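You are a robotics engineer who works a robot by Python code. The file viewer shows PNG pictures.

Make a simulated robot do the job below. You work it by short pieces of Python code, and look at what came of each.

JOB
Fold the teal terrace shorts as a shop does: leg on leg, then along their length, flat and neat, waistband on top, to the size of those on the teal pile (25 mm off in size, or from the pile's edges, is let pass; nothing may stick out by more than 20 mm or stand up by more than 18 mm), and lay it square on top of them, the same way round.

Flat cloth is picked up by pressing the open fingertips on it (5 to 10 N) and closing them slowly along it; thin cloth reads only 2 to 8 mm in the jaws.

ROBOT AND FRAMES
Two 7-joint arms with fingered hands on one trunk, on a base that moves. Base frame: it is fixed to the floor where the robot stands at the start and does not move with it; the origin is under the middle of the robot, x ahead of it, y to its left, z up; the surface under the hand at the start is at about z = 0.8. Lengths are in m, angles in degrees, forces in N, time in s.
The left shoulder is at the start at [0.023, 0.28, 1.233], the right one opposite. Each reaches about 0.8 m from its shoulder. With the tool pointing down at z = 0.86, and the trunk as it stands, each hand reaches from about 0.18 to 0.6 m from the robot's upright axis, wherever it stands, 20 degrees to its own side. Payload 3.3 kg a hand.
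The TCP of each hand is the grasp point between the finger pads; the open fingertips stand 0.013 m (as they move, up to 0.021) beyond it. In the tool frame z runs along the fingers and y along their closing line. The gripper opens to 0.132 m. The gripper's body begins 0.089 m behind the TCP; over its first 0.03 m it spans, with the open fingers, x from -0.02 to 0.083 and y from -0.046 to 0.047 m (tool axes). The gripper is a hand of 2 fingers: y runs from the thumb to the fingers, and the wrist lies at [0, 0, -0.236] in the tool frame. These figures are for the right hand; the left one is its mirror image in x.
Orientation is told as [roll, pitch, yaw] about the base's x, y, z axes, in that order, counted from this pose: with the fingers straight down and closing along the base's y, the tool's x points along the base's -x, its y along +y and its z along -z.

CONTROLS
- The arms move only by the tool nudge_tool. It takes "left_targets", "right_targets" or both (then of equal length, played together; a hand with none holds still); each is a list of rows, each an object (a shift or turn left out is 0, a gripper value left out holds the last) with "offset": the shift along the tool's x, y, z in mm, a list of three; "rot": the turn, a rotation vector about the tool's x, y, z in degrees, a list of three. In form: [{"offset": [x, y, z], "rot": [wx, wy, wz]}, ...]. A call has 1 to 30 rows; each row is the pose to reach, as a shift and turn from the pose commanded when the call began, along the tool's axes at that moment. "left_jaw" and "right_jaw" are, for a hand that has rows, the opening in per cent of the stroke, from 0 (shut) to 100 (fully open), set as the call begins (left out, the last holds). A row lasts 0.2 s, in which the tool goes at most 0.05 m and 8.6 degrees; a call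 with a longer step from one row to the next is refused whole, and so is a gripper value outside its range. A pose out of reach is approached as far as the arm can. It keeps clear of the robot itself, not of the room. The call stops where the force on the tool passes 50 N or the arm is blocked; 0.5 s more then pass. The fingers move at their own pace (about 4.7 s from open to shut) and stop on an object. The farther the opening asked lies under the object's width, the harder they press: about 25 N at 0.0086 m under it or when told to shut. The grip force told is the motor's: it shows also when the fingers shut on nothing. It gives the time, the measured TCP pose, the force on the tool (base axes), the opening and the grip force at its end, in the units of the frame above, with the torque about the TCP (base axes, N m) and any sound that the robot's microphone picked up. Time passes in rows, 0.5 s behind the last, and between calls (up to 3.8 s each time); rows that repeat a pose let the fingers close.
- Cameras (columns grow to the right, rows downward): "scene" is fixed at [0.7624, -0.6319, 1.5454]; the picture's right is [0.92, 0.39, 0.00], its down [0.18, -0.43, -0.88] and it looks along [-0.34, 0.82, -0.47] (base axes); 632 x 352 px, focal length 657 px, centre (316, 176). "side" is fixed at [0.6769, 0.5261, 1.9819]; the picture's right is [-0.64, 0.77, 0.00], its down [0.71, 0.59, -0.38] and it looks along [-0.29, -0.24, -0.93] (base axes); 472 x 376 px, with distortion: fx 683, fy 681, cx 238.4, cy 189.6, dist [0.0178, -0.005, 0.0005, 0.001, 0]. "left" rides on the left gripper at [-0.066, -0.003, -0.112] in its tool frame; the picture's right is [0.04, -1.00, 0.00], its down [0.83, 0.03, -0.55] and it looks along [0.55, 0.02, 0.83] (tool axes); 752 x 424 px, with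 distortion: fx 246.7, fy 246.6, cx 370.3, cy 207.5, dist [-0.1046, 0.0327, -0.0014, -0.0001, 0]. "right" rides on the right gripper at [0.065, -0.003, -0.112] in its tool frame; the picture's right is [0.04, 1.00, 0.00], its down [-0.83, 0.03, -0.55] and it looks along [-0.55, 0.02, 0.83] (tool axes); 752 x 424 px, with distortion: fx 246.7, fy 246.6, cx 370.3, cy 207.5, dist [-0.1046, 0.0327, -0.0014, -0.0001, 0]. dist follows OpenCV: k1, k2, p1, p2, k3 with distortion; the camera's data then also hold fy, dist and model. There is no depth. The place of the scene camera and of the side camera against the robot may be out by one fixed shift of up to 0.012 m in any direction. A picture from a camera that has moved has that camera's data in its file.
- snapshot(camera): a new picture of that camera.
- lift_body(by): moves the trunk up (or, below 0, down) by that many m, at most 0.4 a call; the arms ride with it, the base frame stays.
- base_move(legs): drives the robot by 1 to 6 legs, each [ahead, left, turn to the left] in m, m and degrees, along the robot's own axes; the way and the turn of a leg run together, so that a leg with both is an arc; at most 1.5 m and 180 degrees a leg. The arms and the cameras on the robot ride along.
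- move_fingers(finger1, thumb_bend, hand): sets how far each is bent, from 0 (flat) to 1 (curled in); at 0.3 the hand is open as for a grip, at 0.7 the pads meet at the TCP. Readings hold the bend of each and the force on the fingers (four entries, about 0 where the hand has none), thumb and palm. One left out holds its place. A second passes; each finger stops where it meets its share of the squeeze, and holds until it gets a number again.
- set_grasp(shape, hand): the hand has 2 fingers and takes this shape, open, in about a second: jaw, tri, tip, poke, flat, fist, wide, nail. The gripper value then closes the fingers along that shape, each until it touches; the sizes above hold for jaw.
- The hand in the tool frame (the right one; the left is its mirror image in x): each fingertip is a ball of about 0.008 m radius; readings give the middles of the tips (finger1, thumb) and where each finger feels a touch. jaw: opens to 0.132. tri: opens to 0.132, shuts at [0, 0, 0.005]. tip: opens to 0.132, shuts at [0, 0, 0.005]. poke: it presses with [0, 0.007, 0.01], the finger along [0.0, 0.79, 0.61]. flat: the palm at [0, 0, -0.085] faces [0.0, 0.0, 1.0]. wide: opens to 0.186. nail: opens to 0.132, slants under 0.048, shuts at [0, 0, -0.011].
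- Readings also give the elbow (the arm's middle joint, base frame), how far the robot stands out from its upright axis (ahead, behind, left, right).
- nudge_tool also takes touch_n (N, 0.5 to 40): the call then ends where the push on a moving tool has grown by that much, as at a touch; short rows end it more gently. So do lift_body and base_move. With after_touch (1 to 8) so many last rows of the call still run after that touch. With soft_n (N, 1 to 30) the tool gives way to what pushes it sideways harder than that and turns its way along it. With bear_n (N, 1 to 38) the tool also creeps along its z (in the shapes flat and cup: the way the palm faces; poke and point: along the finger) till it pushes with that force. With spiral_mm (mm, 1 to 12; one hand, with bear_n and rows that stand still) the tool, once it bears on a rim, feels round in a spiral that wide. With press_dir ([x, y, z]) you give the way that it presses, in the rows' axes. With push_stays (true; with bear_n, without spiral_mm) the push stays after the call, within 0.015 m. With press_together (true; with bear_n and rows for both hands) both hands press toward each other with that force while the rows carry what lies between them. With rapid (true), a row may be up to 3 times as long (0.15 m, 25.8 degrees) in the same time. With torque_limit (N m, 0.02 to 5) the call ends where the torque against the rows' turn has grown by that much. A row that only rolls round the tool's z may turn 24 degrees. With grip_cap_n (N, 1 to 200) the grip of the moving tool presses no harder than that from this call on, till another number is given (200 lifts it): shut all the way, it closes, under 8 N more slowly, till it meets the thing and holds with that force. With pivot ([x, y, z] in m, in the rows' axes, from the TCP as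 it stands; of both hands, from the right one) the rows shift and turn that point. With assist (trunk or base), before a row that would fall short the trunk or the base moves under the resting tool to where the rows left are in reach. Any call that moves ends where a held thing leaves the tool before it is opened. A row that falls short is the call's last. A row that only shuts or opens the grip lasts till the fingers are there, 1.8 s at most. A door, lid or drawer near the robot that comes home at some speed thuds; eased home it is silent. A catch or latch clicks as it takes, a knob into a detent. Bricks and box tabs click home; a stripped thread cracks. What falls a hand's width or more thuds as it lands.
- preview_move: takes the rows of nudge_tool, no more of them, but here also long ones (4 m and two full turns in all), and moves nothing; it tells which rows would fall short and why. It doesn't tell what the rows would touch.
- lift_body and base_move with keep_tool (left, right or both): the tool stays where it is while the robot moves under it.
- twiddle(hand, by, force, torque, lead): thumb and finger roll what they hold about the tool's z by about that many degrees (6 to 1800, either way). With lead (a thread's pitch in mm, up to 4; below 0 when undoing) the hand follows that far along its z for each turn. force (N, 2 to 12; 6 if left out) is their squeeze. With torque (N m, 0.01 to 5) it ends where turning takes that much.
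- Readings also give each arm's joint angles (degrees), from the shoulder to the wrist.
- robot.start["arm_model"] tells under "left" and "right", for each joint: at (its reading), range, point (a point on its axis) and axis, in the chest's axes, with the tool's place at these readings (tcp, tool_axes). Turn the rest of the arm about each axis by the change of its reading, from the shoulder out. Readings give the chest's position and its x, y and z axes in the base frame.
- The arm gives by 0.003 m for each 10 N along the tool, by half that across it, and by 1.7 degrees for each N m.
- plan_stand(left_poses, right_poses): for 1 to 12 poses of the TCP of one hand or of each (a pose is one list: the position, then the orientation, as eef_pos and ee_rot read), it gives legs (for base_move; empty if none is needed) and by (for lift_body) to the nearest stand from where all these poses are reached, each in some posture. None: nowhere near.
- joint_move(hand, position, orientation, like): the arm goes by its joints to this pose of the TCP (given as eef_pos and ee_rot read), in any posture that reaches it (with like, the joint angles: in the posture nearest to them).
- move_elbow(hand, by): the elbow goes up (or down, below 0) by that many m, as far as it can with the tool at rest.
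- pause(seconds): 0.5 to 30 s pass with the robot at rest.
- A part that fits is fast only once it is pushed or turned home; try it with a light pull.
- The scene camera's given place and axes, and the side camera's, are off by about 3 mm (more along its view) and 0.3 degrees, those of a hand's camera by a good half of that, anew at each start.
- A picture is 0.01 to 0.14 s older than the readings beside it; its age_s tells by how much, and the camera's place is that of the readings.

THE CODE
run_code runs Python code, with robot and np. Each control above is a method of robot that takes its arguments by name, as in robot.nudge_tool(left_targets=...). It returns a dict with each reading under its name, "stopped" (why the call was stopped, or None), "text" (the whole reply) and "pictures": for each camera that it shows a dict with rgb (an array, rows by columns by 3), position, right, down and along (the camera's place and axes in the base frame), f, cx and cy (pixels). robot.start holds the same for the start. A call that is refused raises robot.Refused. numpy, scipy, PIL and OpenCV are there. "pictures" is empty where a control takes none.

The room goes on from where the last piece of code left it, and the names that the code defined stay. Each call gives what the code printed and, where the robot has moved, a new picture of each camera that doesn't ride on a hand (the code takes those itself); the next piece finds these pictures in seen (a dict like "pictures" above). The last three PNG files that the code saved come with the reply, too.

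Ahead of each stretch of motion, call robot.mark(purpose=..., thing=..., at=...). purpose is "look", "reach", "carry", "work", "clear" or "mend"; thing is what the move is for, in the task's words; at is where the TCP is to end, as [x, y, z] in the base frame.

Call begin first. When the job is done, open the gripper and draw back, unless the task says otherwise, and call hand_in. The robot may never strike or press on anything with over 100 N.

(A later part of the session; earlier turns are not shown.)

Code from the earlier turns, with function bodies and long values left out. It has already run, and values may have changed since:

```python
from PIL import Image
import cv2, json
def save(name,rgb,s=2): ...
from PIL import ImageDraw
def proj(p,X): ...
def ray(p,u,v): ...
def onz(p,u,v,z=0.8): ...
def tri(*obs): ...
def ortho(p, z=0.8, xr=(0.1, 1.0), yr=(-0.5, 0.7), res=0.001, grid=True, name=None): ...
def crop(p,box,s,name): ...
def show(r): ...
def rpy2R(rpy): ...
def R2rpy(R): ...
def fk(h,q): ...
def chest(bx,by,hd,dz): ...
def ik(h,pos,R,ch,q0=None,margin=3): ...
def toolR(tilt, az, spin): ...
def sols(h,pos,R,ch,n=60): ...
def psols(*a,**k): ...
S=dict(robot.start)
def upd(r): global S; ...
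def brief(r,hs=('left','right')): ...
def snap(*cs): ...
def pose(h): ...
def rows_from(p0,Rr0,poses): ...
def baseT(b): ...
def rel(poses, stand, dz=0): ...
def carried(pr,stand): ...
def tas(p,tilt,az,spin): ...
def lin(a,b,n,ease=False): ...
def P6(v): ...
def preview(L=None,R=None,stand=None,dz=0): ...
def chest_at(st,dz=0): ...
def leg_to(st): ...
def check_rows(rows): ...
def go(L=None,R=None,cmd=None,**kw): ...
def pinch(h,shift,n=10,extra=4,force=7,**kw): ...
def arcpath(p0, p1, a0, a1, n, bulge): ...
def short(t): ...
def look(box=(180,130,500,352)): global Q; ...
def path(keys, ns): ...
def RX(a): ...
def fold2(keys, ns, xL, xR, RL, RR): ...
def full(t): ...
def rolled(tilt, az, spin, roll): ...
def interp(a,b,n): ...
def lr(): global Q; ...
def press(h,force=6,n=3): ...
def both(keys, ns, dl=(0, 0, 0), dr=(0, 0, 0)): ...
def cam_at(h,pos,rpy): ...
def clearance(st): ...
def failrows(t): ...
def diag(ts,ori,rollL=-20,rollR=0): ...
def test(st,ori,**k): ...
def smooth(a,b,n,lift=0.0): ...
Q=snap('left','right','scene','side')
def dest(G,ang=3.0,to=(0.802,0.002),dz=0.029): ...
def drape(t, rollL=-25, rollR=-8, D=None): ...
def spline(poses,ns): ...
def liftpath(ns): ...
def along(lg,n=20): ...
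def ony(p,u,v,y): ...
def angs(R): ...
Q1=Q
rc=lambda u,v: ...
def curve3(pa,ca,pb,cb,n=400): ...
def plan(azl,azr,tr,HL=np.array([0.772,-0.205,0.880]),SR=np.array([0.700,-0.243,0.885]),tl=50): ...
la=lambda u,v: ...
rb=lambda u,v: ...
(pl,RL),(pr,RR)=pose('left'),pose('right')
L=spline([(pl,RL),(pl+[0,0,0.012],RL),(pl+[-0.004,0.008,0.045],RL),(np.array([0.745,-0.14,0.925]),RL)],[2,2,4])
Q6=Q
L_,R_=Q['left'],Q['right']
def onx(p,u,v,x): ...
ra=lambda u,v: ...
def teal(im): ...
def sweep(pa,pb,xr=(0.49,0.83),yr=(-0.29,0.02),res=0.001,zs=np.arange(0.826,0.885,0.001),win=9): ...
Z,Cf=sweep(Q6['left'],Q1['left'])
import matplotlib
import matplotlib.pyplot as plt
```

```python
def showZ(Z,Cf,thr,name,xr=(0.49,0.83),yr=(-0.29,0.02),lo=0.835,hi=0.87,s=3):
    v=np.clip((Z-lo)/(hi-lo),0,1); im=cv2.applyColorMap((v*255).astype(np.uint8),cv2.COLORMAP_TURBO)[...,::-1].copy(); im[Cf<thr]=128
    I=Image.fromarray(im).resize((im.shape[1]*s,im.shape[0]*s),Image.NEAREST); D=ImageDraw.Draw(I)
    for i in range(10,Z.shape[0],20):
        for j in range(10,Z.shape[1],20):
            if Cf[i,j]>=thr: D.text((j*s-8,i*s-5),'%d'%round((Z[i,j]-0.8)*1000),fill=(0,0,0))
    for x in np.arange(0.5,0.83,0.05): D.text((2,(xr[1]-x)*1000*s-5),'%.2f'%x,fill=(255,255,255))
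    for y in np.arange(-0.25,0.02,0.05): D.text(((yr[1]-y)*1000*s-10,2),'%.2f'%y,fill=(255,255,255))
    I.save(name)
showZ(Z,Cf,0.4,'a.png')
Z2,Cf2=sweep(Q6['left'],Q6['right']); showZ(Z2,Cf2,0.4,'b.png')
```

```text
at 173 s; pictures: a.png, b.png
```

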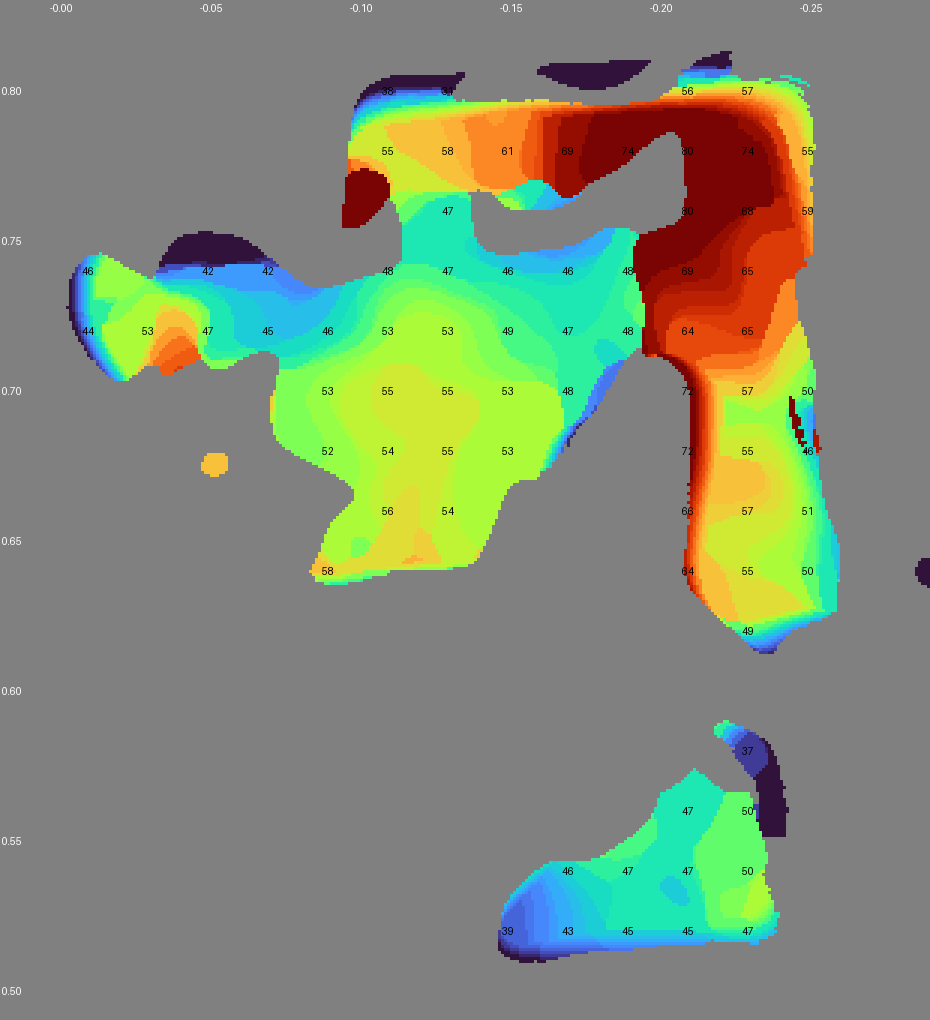

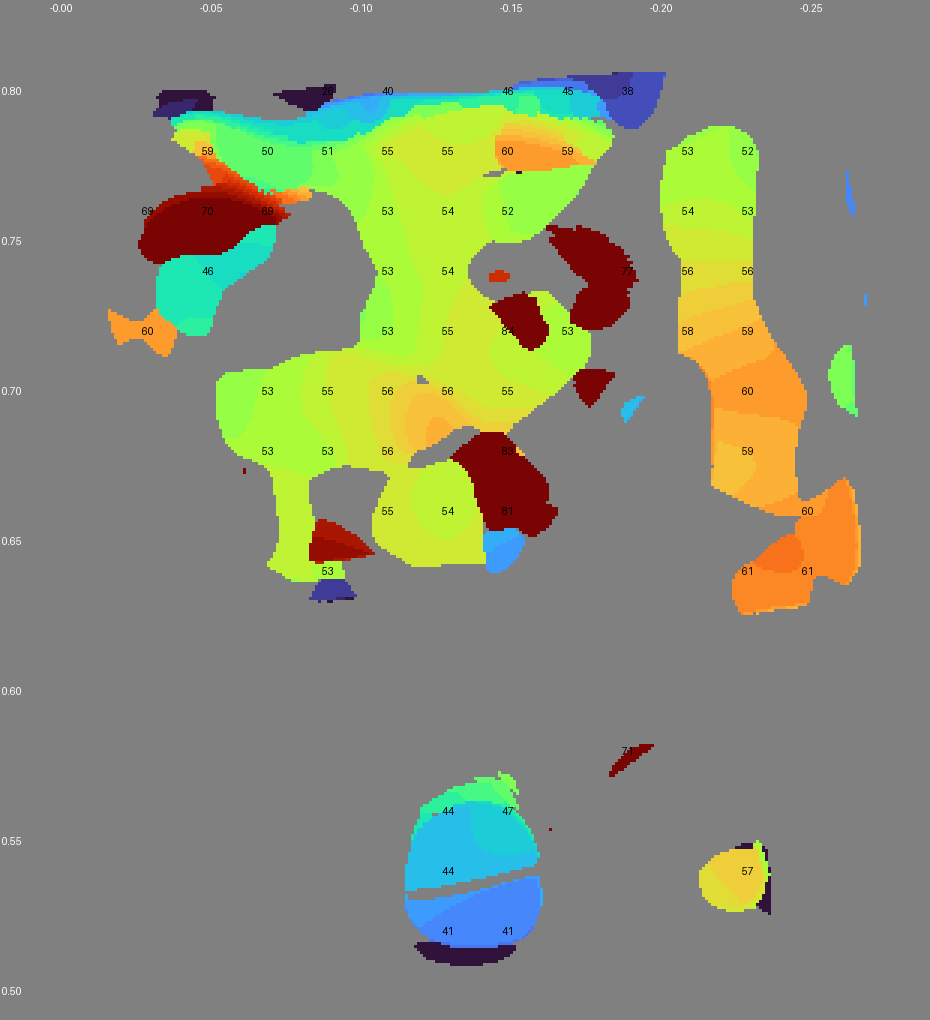

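```python
def ony(p,u,v,y):
    o,d=ray(p,u,v); return np.round(o+d*(y-o[1])/d[1],4)
def sil(p,rows,c0,c1):
    m=teal(cv2.GaussianBlur(p['rgb'],(3,3),0)); out=[]
    for v in rows:
        k=np.where(m[v,c0:c1])[0]
        if len(k): out.append((c0+k[0],v))
    return out
for nm,p,rows in (('Q6',Q6['right'],range(50,250,14)),('Q1',Q1['right'],range(30,215,14))):
    print(nm)
    for u,v in sil(p,rows,0,300): print('  ',(int(u),v),[ony(p,u,v,y)[[0,2]].tolist() for y in (-0.015,-0.025,-0.035)])
crop(Q6['right'],(0,130,360,360),3,'a.png')
ortho(Q1['right'],z=0.853,xr=(0.48,0.85),yr=(-0.30,0.04),res=0.0004,name='b.png')
ortho(Q6['right'],z=0.853,xr=(0.48,0.85),yr=(-0.30,0.04),res=0.0004,name='c.png')
```

```text
Q6
   (166, 50) [[0.7358, 0.8607], [0.7268, 0.8662], [0.7177, 0.8717]]
   (151, 64) [[0.7107, 0.8605], [0.7027, 0.866], [0.6947, 0.8715]]
   (143, 78) [[0.6937, 0.8567], [0.6864, 0.8624], [0.6791, 0.868]]
   (127, 92) [[0.6715, 0.8572], [0.6651, 0.8628], [0.6588, 0.8685]]
   (112, 106) [[0.6521, 0.8571], [0.6465, 0.8628], [0.641, 0.8684]]
   (97, 120) [[0.6344, 0.8569], [0.6295, 0.8626], [0.6247, 0.8683]]
   (87, 134) [[0.6205, 0.8546], [0.6162, 0.8604], [0.612, 0.8661]]
   (75, 148) [[0.6065, 0.8532], [0.6028, 0.859], [0.5991, 0.8648]]
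   (66, 162) [[0.5944, 0.8505], [0.5912, 0.8565], [0.5881, 0.8624]]
   (43, 176) [[0.579, 0.8529], [0.5764, 0.8587], [0.5739, 0.8645]]
   (23, 190) [[0.5662, 0.8535], [0.5642, 0.8593], [0.5622, 0.8651]]
   (7, 204) [[0.5555, 0.8527], [0.5539, 0.8585], [0.5524, 0.8643]]
   (0, 218) [[0.5468, 0.8493], [0.5456, 0.8552], [0.5444, 0.8612]]
   (0, 232) [[0.5392, 0.8439], [0.5383, 0.8501], [0.5374, 0.8563]]
   (62, 246) [[0.5396, 0.8141], [0.5386, 0.8215], [0.5377, 0.829]]
Q1
   (188, 30) [[0.7236, 0.8591], [0.7142, 0.8673], [0.7049, 0.8754]]
   (182, 44) [[0.7056, 0.8576], [0.6971, 0.8658], [0.6886, 0.874]]
   (177, 58) [[0.6892, 0.8552], [0.6814, 0.8635], [0.6736, 0.8718]]
   (169, 72) [[0.6705, 0.8555], [0.6635, 0.8638], [0.6566, 0.8721]]
   (162, 86) [[0.6534, 0.855], [0.6472, 0.8633], [0.641, 0.8717]]
   (156, 100) [[0.6377, 0.8538], [0.6322, 0.8622], [0.6267, 0.8705]]
   (151, 114) [[0.623, 0.8519], [0.6182, 0.8603], [0.6133, 0.8688]]
   (147, 128) [[0.6092, 0.8492], [0.605, 0.8578], [0.6008, 0.8663]]
   (144, 142) [[0.5961, 0.8458], [0.5925, 0.8545], [0.5888, 0.8632]]
   (136, 156) [[0.5807, 0.8467], [0.5778, 0.8553], [0.5748, 0.864]]
   (129, 170) [[0.5664, 0.8467], [0.5641, 0.8554], [0.5617, 0.8641]]
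   (125, 184) [[0.5535, 0.8445], [0.5518, 0.8532], [0.55, 0.862]]
   (124, 198) [[0.5416, 0.8398], [0.5404, 0.8488], [0.5392, 0.8578]]
   (132, 212) [[0.5318, 0.8271], [0.531, 0.8366], [0.5303, 0.8462]]
at 173 s; pictures: a.png, b.png, c.png
```

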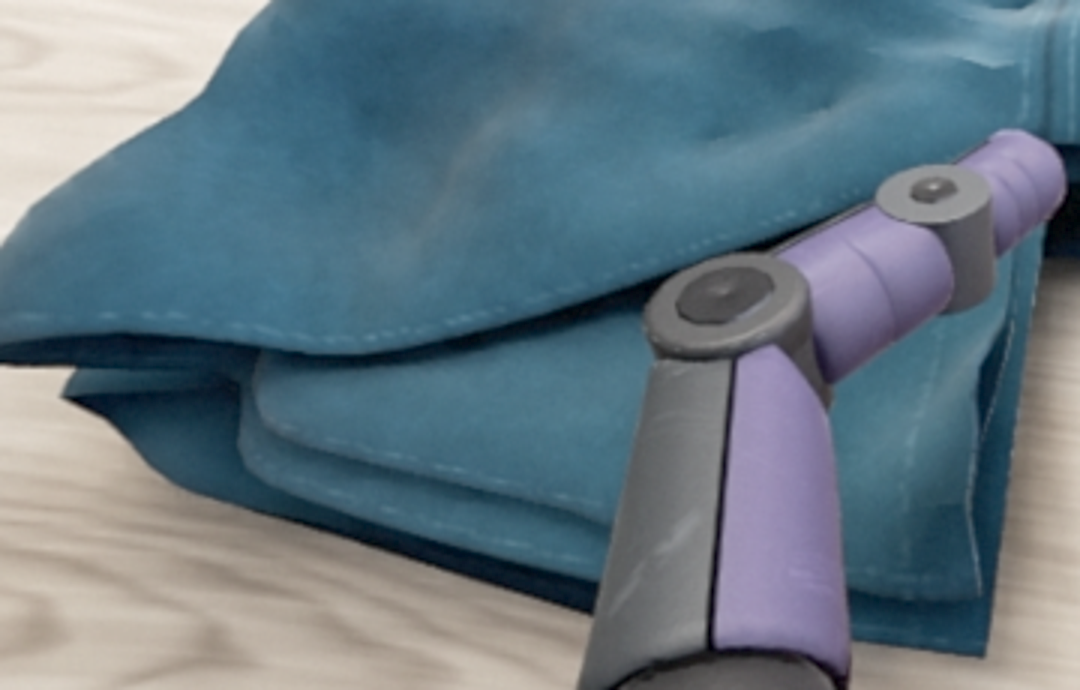

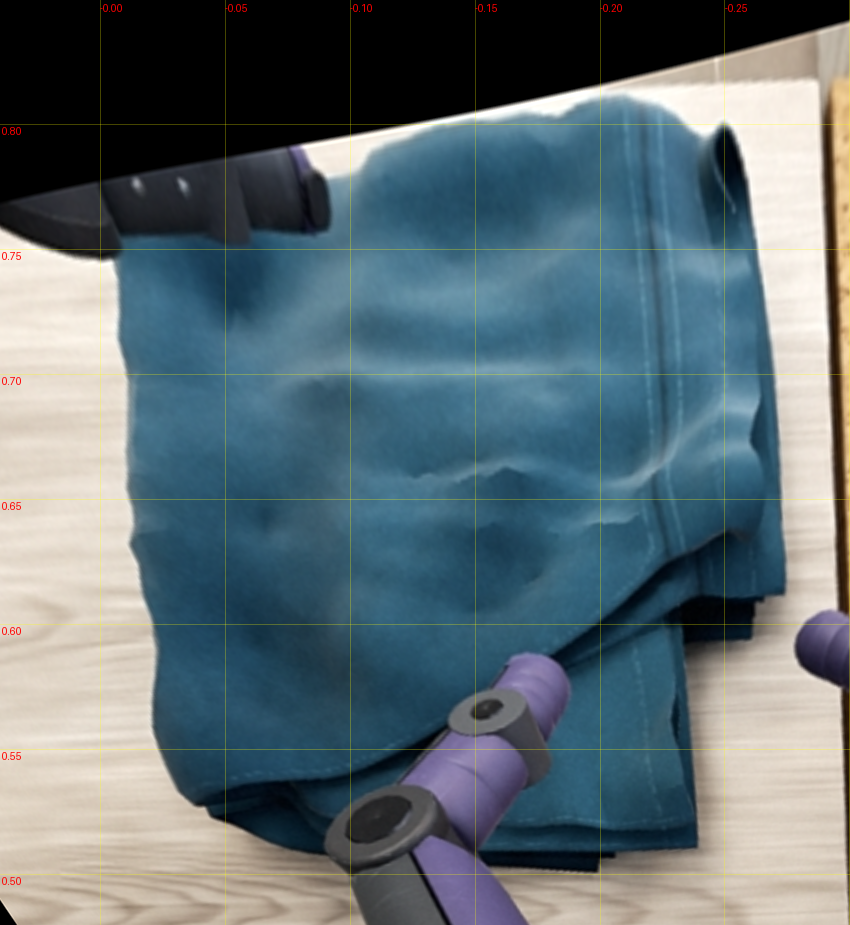

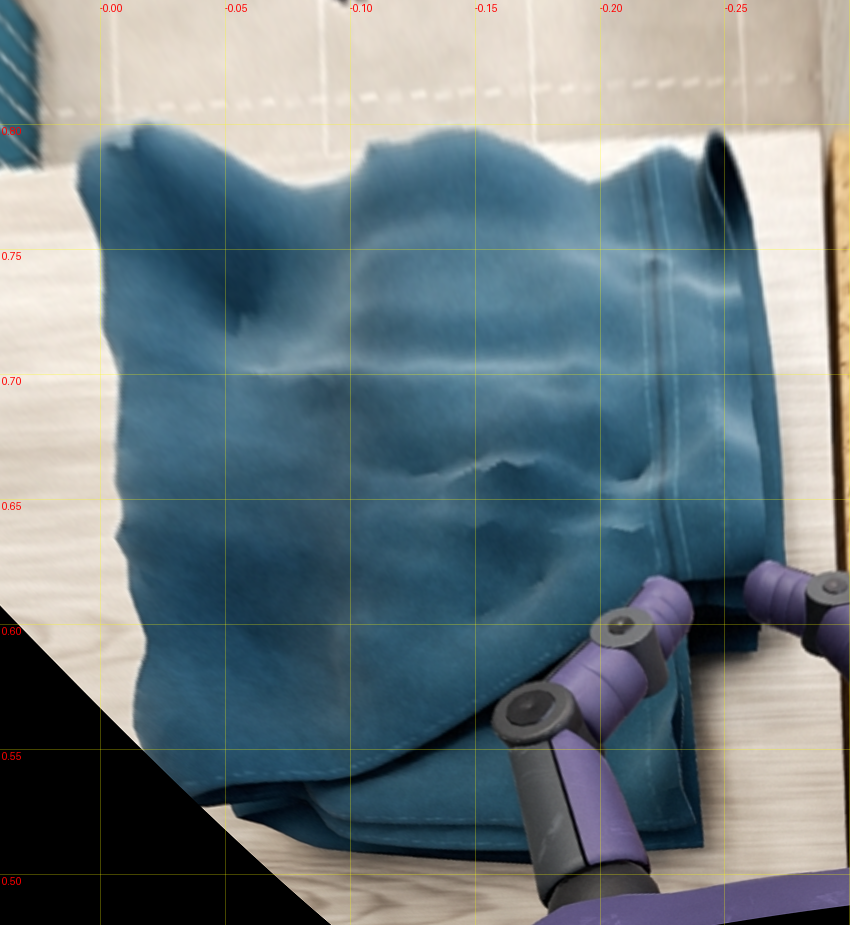

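```python
(pl,RL),(pr,RR)=pose('left'),pose('right')
RLh=toolR(50,-55,0)
L=spline([(pl,RL),(np.array([0.760,-0.156,0.885]),RLh),(np.array([0.762,-0.158,0.852]),RLh),(np.array([0.762,-0.158,0.8425]),RLh)],[4,3,3])
R=spline([(pr,RR),(np.array([0.632,-0.243,0.882]),RR),(np.array([0.638,-0.242,0.852]),RR),(np.array([0.636,-0.242,0.8415]),RR)],[4,3,3])
f=failrows(preview(L,R)['text']); print(f)
# where the right hand is to pinch afterwards
for az,tl in ((25,48),(30,45),(20,50)):
    Rp=toolR(tl,az,180)
    ps=[(np.array(p),Rp) for p in ((0.59,-0.2,0.89),(0.555,-0.04,0.885),(0.555,-0.04,0.847),(0.567,-0.06,0.847),(0.567,-0.042,0.849),(0.555,-0.022,0.851),(0.553,-0.015,0.87))]
    print(az,tl,failrows(preview(None,ps)['text']))
if not f:
    robot.mark(purpose='work',thing='waistband and spine of the teal terrace shorts',at=[0.636,-0.242,0.8415])
    r=go(L,R,left_jaw=27)
    lr(); Q7=Q
```

```text
{}
25 48 {}
30 45 {}
20 50 {}
t 175.6 stopped None base [0.0546, 0.0325, -30.9] chest [0.0712, 0.0266, 1.0862]
  left [0.7614, -0.1584, 0.8429] [-0.3, -49.8, -55.1] F [-1.1, -0.2, 3.4] gap 0.0361 grip 0.0 q [99.8, 22.8, -118.6, 59.4, -21.6, 1.2, -157.4] elb [0.512, 0.193, 1.101] tips [[0.0002, 0.0245, 0.0047], [0.0005, -0.0261, 0.0044]]
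  right [0.6368, -0.2421, 0.8425] [0.1, 62.9, -171.9] F [1.7, 0.9, 5.5] gap 0.0159 grip 0.1 q [93.6, 1.7, -118.6, 64.0, -7.0, -17.1, -156.8] elb [0.198, -0.358, 1.071] tips [[0.0001, 0.016, 0.0049], [-0.0001, -0.0172, 0.0047]]
at 176 s; pictures: scene, side, lr.png
```

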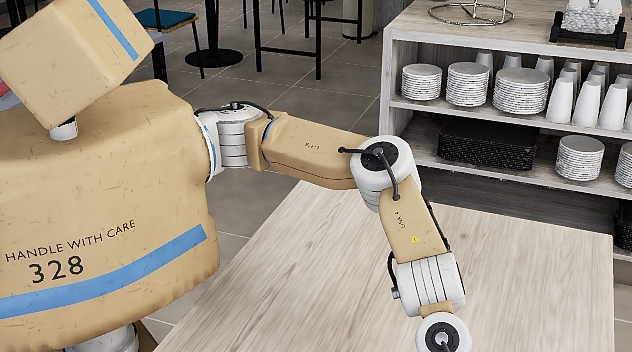

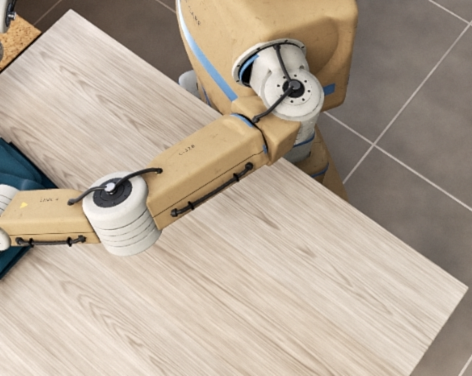

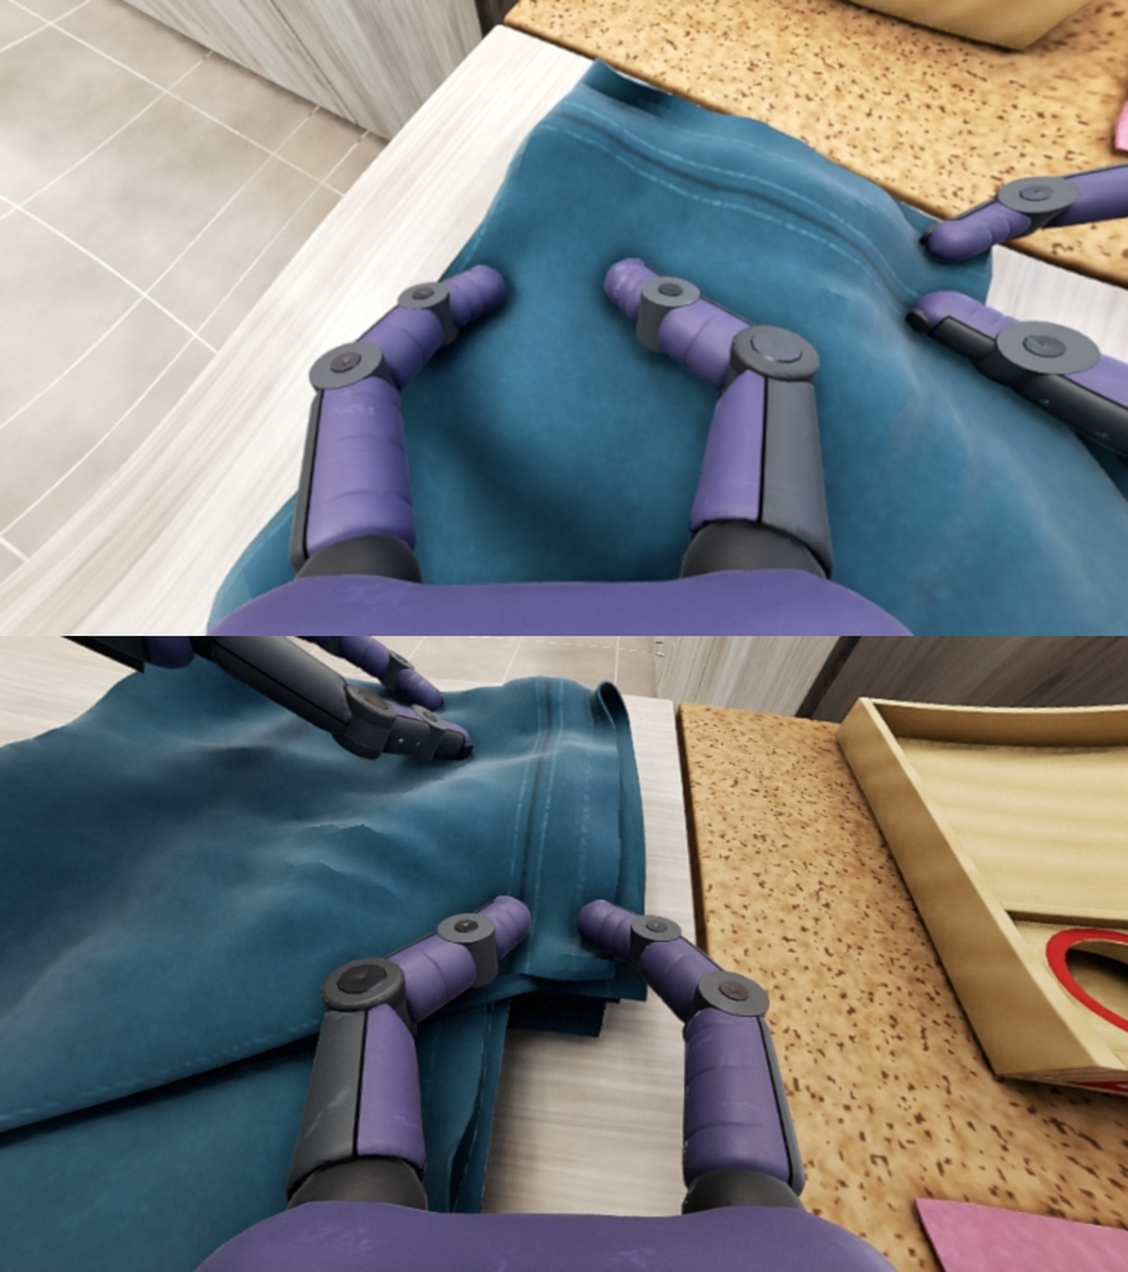

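```python
(pl,RL),(pr,RR)=pose('left'),pose('right')
Rp=toolR(48,25,180)
R=spline([(pr,RR),(pr+[-0.004,0.002,0.028],RR),(np.array([0.595,-0.16,0.897]),toolR(56,16,180)),(np.array([0.566,-0.040,0.888]),Rp)],[3,4,6])
f=failrows(preview(None,R+[(np.array(p),Rp) for p in ((0.566,-0.037,0.846),(0.575,-0.056,0.846),(0.575,-0.038,0.848),(0.566,-0.02,0.85),(0.564,-0.016,0.87))])['text']); print(f,check_rows(rows_from(pr,RR,R)))
if not f:
    robot.mark(purpose='reach',thing='fold edge of the teal terrace shorts',at=[0.566,-0.040,0.888])
    r=go(None,R,right_jaw=40)
    lr(); Q8=Q
    ortho(Q['right'],z=0.845,xr=(0.48,0.85),yr=(-0.30,0.04),res=0.0004,name='b.png')
```

```text
{} [29.3  3.5]
t 178.7 stopped None base [0.0546, 0.0325, -30.9] chest [0.0716, 0.0272, 1.0862]
  left [0.7617, -0.1579, 0.8422] [-0.2, -49.7, -55.1] F [-0.4, -0.1, 2.4] gap 0.0253 grip 0.4 q [99.8, 22.7, -118.7, 59.3, -21.7, 1.1, -157.4] elb [0.512, 0.192, 1.101] tips [[0.0006, 0.0181, 0.0047], [0.0006, -0.0212, 0.0046]]
  right [0.5664, -0.039, 0.887] [0.3, 48.3, -155.1] F [0.5, 0.3, 2.6] gap 0.0531 grip 0.0 q [108.0, -14.7, -108.3, 73.2, -33.4, -9.7, -143.6] elb [0.221, -0.275, 1.144] tips [[0.0001, 0.0359, 0.0043], [-0.001, -0.0354, 0.0047]]
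at 179 s; pictures: scene, side, lr.png, b.png
```

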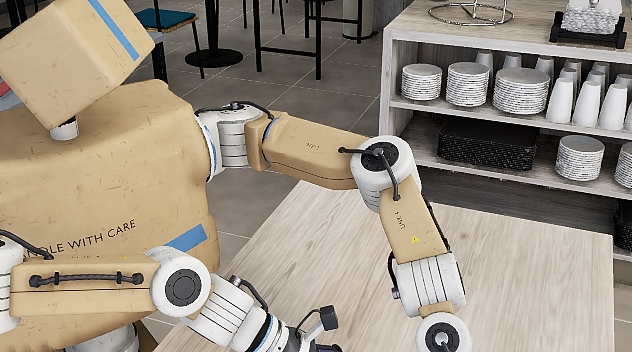

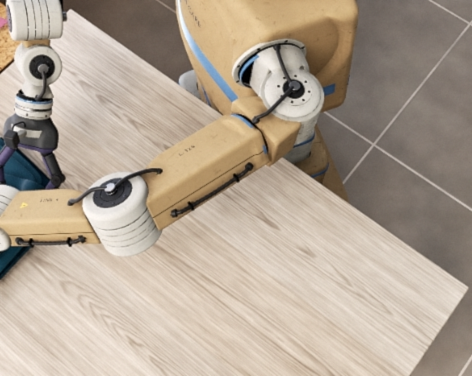

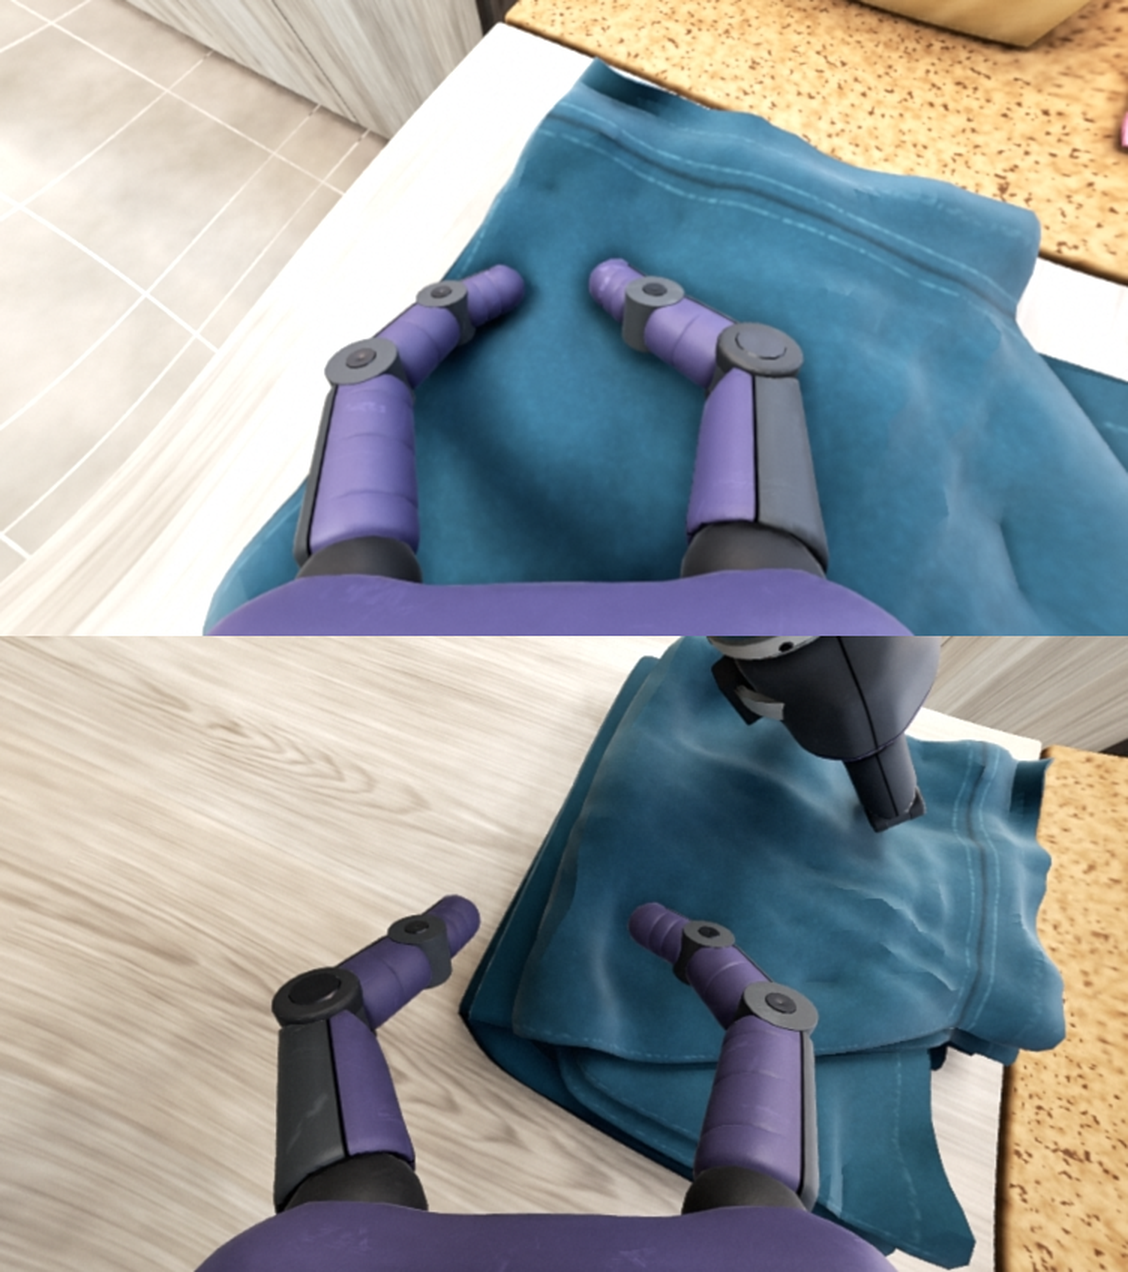

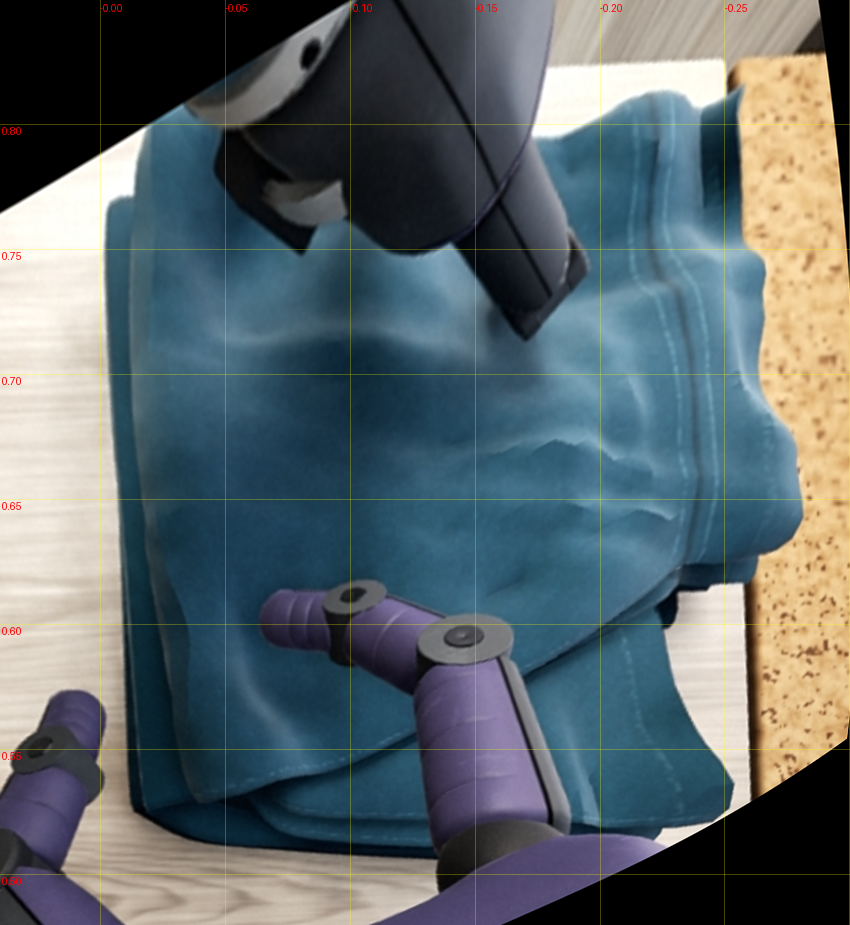

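```python
(pl,RL),(pr,RR)=pose('left'),pose('right')
robot.mark(purpose='reach',thing='fold edge of the teal terrace shorts',at=[0.566,-0.044,0.845])
R=[(np.array(p),Rp) for p in ((0.566,-0.041,0.876),(0.566,-0.043,0.862),(0.566,-0.044,0.852),(0.566,-0.044,0.847),(0.566,-0.044,0.845))]
L=[(np.array([0.762,-0.158,0.8425]),RLh)]*len(R)
r=go(L,R,left_jaw=30)
Qa=snap('right')
p0=np.array([0.566,-0.044,0.845]); sh=np.array([0.0097,-0.021,0])
robot.mark(purpose='work',thing='fold edge of the teal terrace shorts',at=[float(v) for v in p0+sh])
R=[(p0+sh*min(1,(i+1)/8),Rp) for i in range(10)]
r=go(None,R,right_jaw=0)
lr(); Q9=Q
ortho(Q['right'],z=0.845,xr=(0.48,0.85),yr=(-0.30,0.04),res=0.0004,name='b.png')
```

```text
t 180.7 stopped None base [0.0546, 0.0325, -30.9] chest [0.0716, 0.0271, 1.0862]
  left [0.7619, -0.1585, 0.8429] [0.0, -50.0, -54.9] F [-0.3, -0.8, 1.0] gap 0.0336 grip 3.4 q [99.8, 22.8, -118.6, 59.8, -21.6, 0.4, -157.2] elb [0.512, 0.193, 1.101] tips [[0.0001, 0.0207, 0.0028], [-0.0001, -0.0219, 0.0029]]
  right [0.5656, -0.0446, 0.8456] [0.3, 47.8, -154.5] F [0.8, 0.6, 3.4] gap 0.0529 grip 0.1 q [103.0, -14.7, -112.2, 72.0, -29.2, -11.3, -146.8] elb [0.225, -0.277, 1.119] tips [[0.0004, 0.0342, 0.0053], [-0.001, -0.0354, 0.0047]]
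t 183.3 stopped None base [0.0546, 0.0325, -30.9] chest [0.0715, 0.0271, 1.0862]
  left [0.7619, -0.1583, 0.8428] [0.0, -50.0, -54.9] F [-0.8, -0.5, 1.3] gap 0.0283 grip 0.5 q [99.7, 22.8, -118.6, 59.8, -21.6, 0.4, -157.3] elb [0.512, 0.193, 1.101] tips [[-0.0002, 0.0216, 0.005], [-0.0002, -0.0221, 0.0045]]
  right [0.5755, -0.0648, 0.8448] [-0.3, 48.2, -155.5] F [1.0, 0.8, 4.3] gap 0.003 grip 24.9 q [102.4, -12.8, -113.1, 70.2, -27.3, -9.2, -148.7] elb [0.223, -0.287, 1.116] tips [[-0.0009, 0.011, 0.005], [-0.0004, -0.0092, 0.0048]]
at 184 s; pictures: scene, side, lr.png, b.png
```

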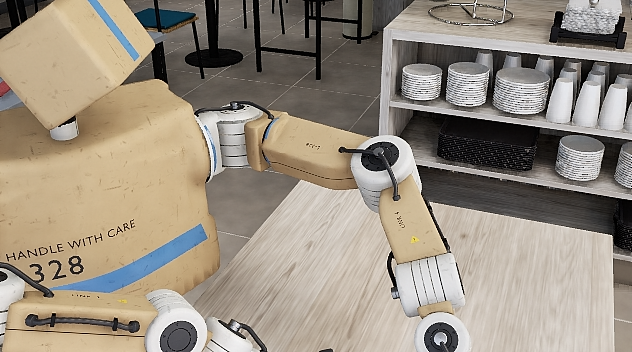

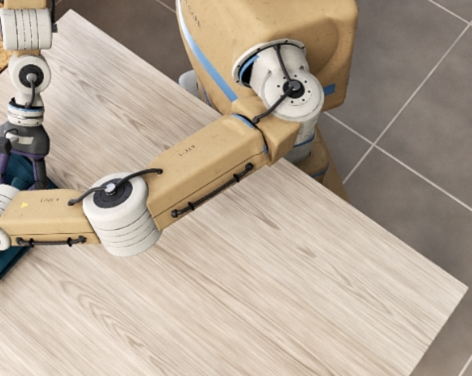

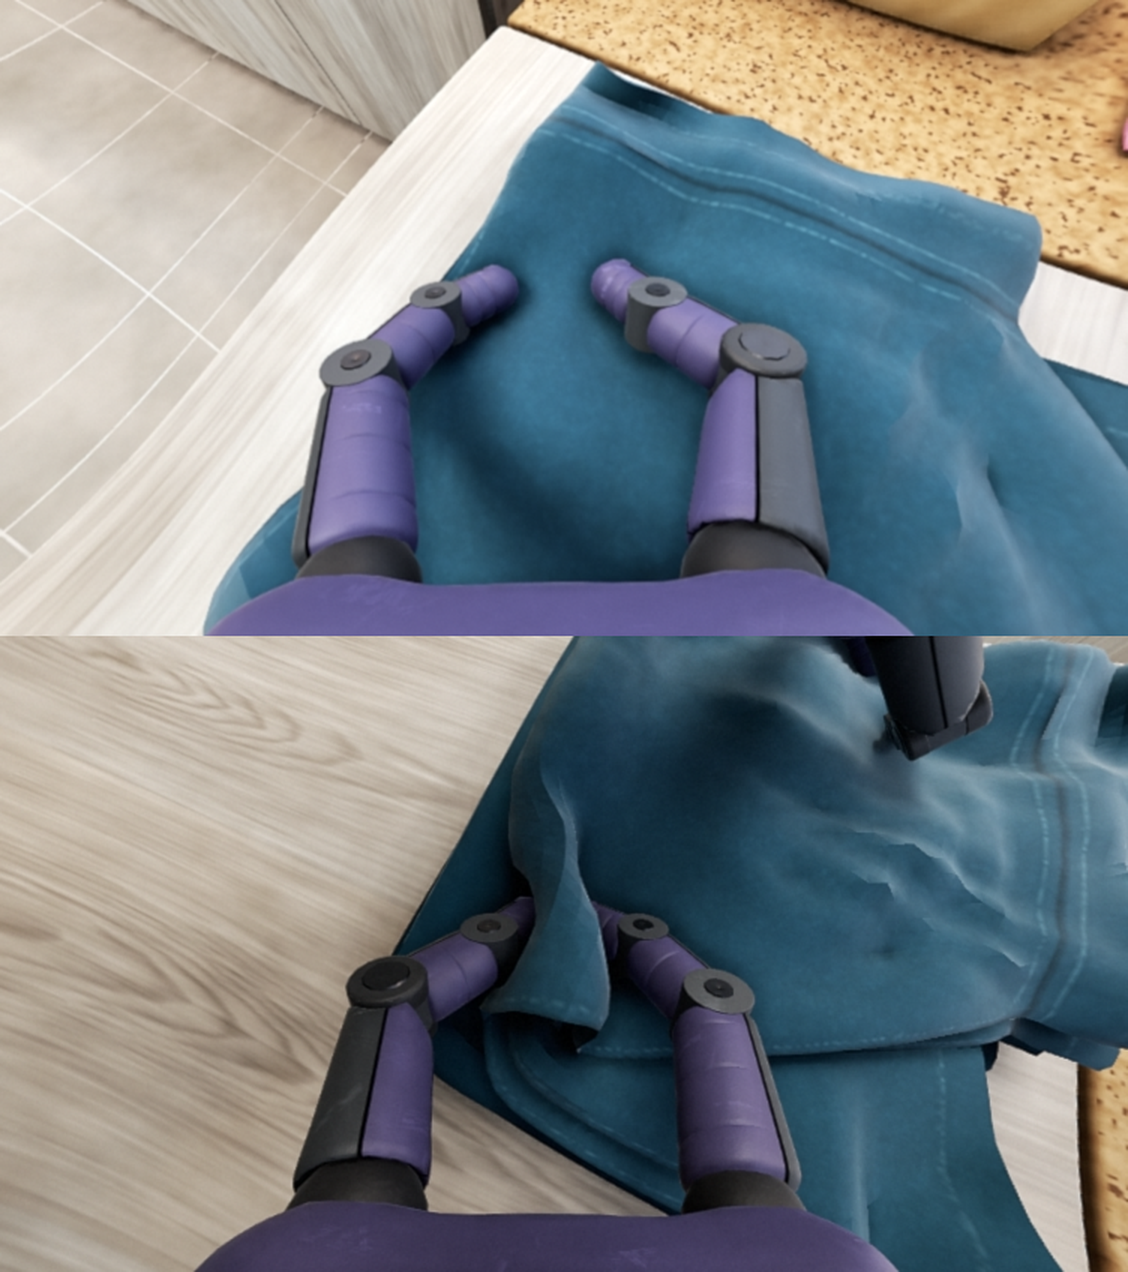

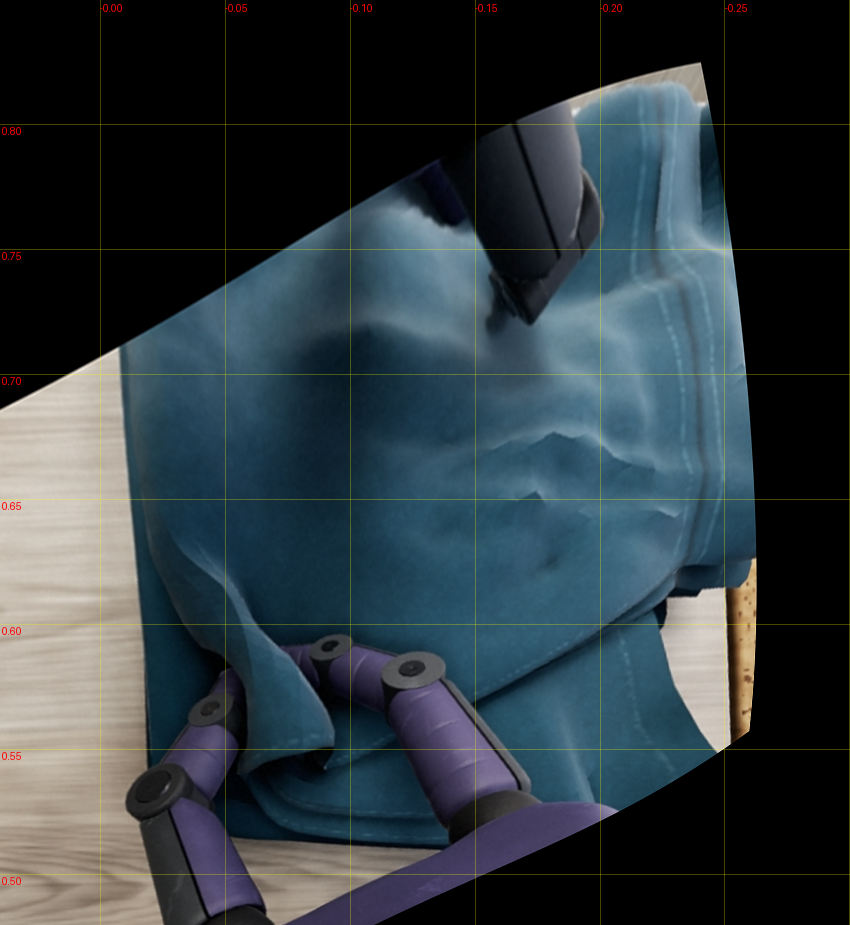

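```python
p0=np.array([0.5757,-0.065,0.845])
robot.mark(purpose='work',thing='fold edge of the teal terrace shorts',at=[0.574,-0.044,0.847])
R=[(p0+np.array([-0.002,0.021,0])*s+[0,0,0.002],Rp) for s in (0.1,0.3,0.55,0.8,0.95,1.0)]
r=go(None,R)
lr(); Q10=Q
ortho(Q['right'],z=0.845,xr=(0.48,0.85),yr=(-0.30,0.04),res=0.0004,name='b.png')
ortho(Q['left'],z=0.845,xr=(0.48,0.85),yr=(-0.30,0.04),res=0.0004,name='a.png')
```

```text
t 186.1 stopped None base [0.0546, 0.0325, -30.9] chest [0.0717, 0.0267, 1.0862]
  left [0.762, -0.1582, 0.843] [0.0, -50.0, -54.9] F [-1.0, 0.0, 1.4] gap 0.0283 grip 0.7 q [99.8, 22.9, -118.6, 59.9, -21.6, 0.3, -157.3] elb [0.512, 0.194, 1.101] tips [[-0.0002, 0.0216, 0.005], [-0.0002, -0.0221, 0.0045]]
  right [0.5745, -0.0452, 0.8473] [-0.1, 47.6, -155.0] F [2.1, -3.2, 3.1] gap 0.003 grip 25.0 q [102.8, -16.0, -112.3, 68.3, -29.2, -8.9, -147.3] elb [0.226, -0.271, 1.118] tips [[-0.0009, 0.011, 0.005], [-0.0004, -0.0092, 0.0048]]
at 187 s; pictures: scene, side, lr.png, b.png, a.png
```

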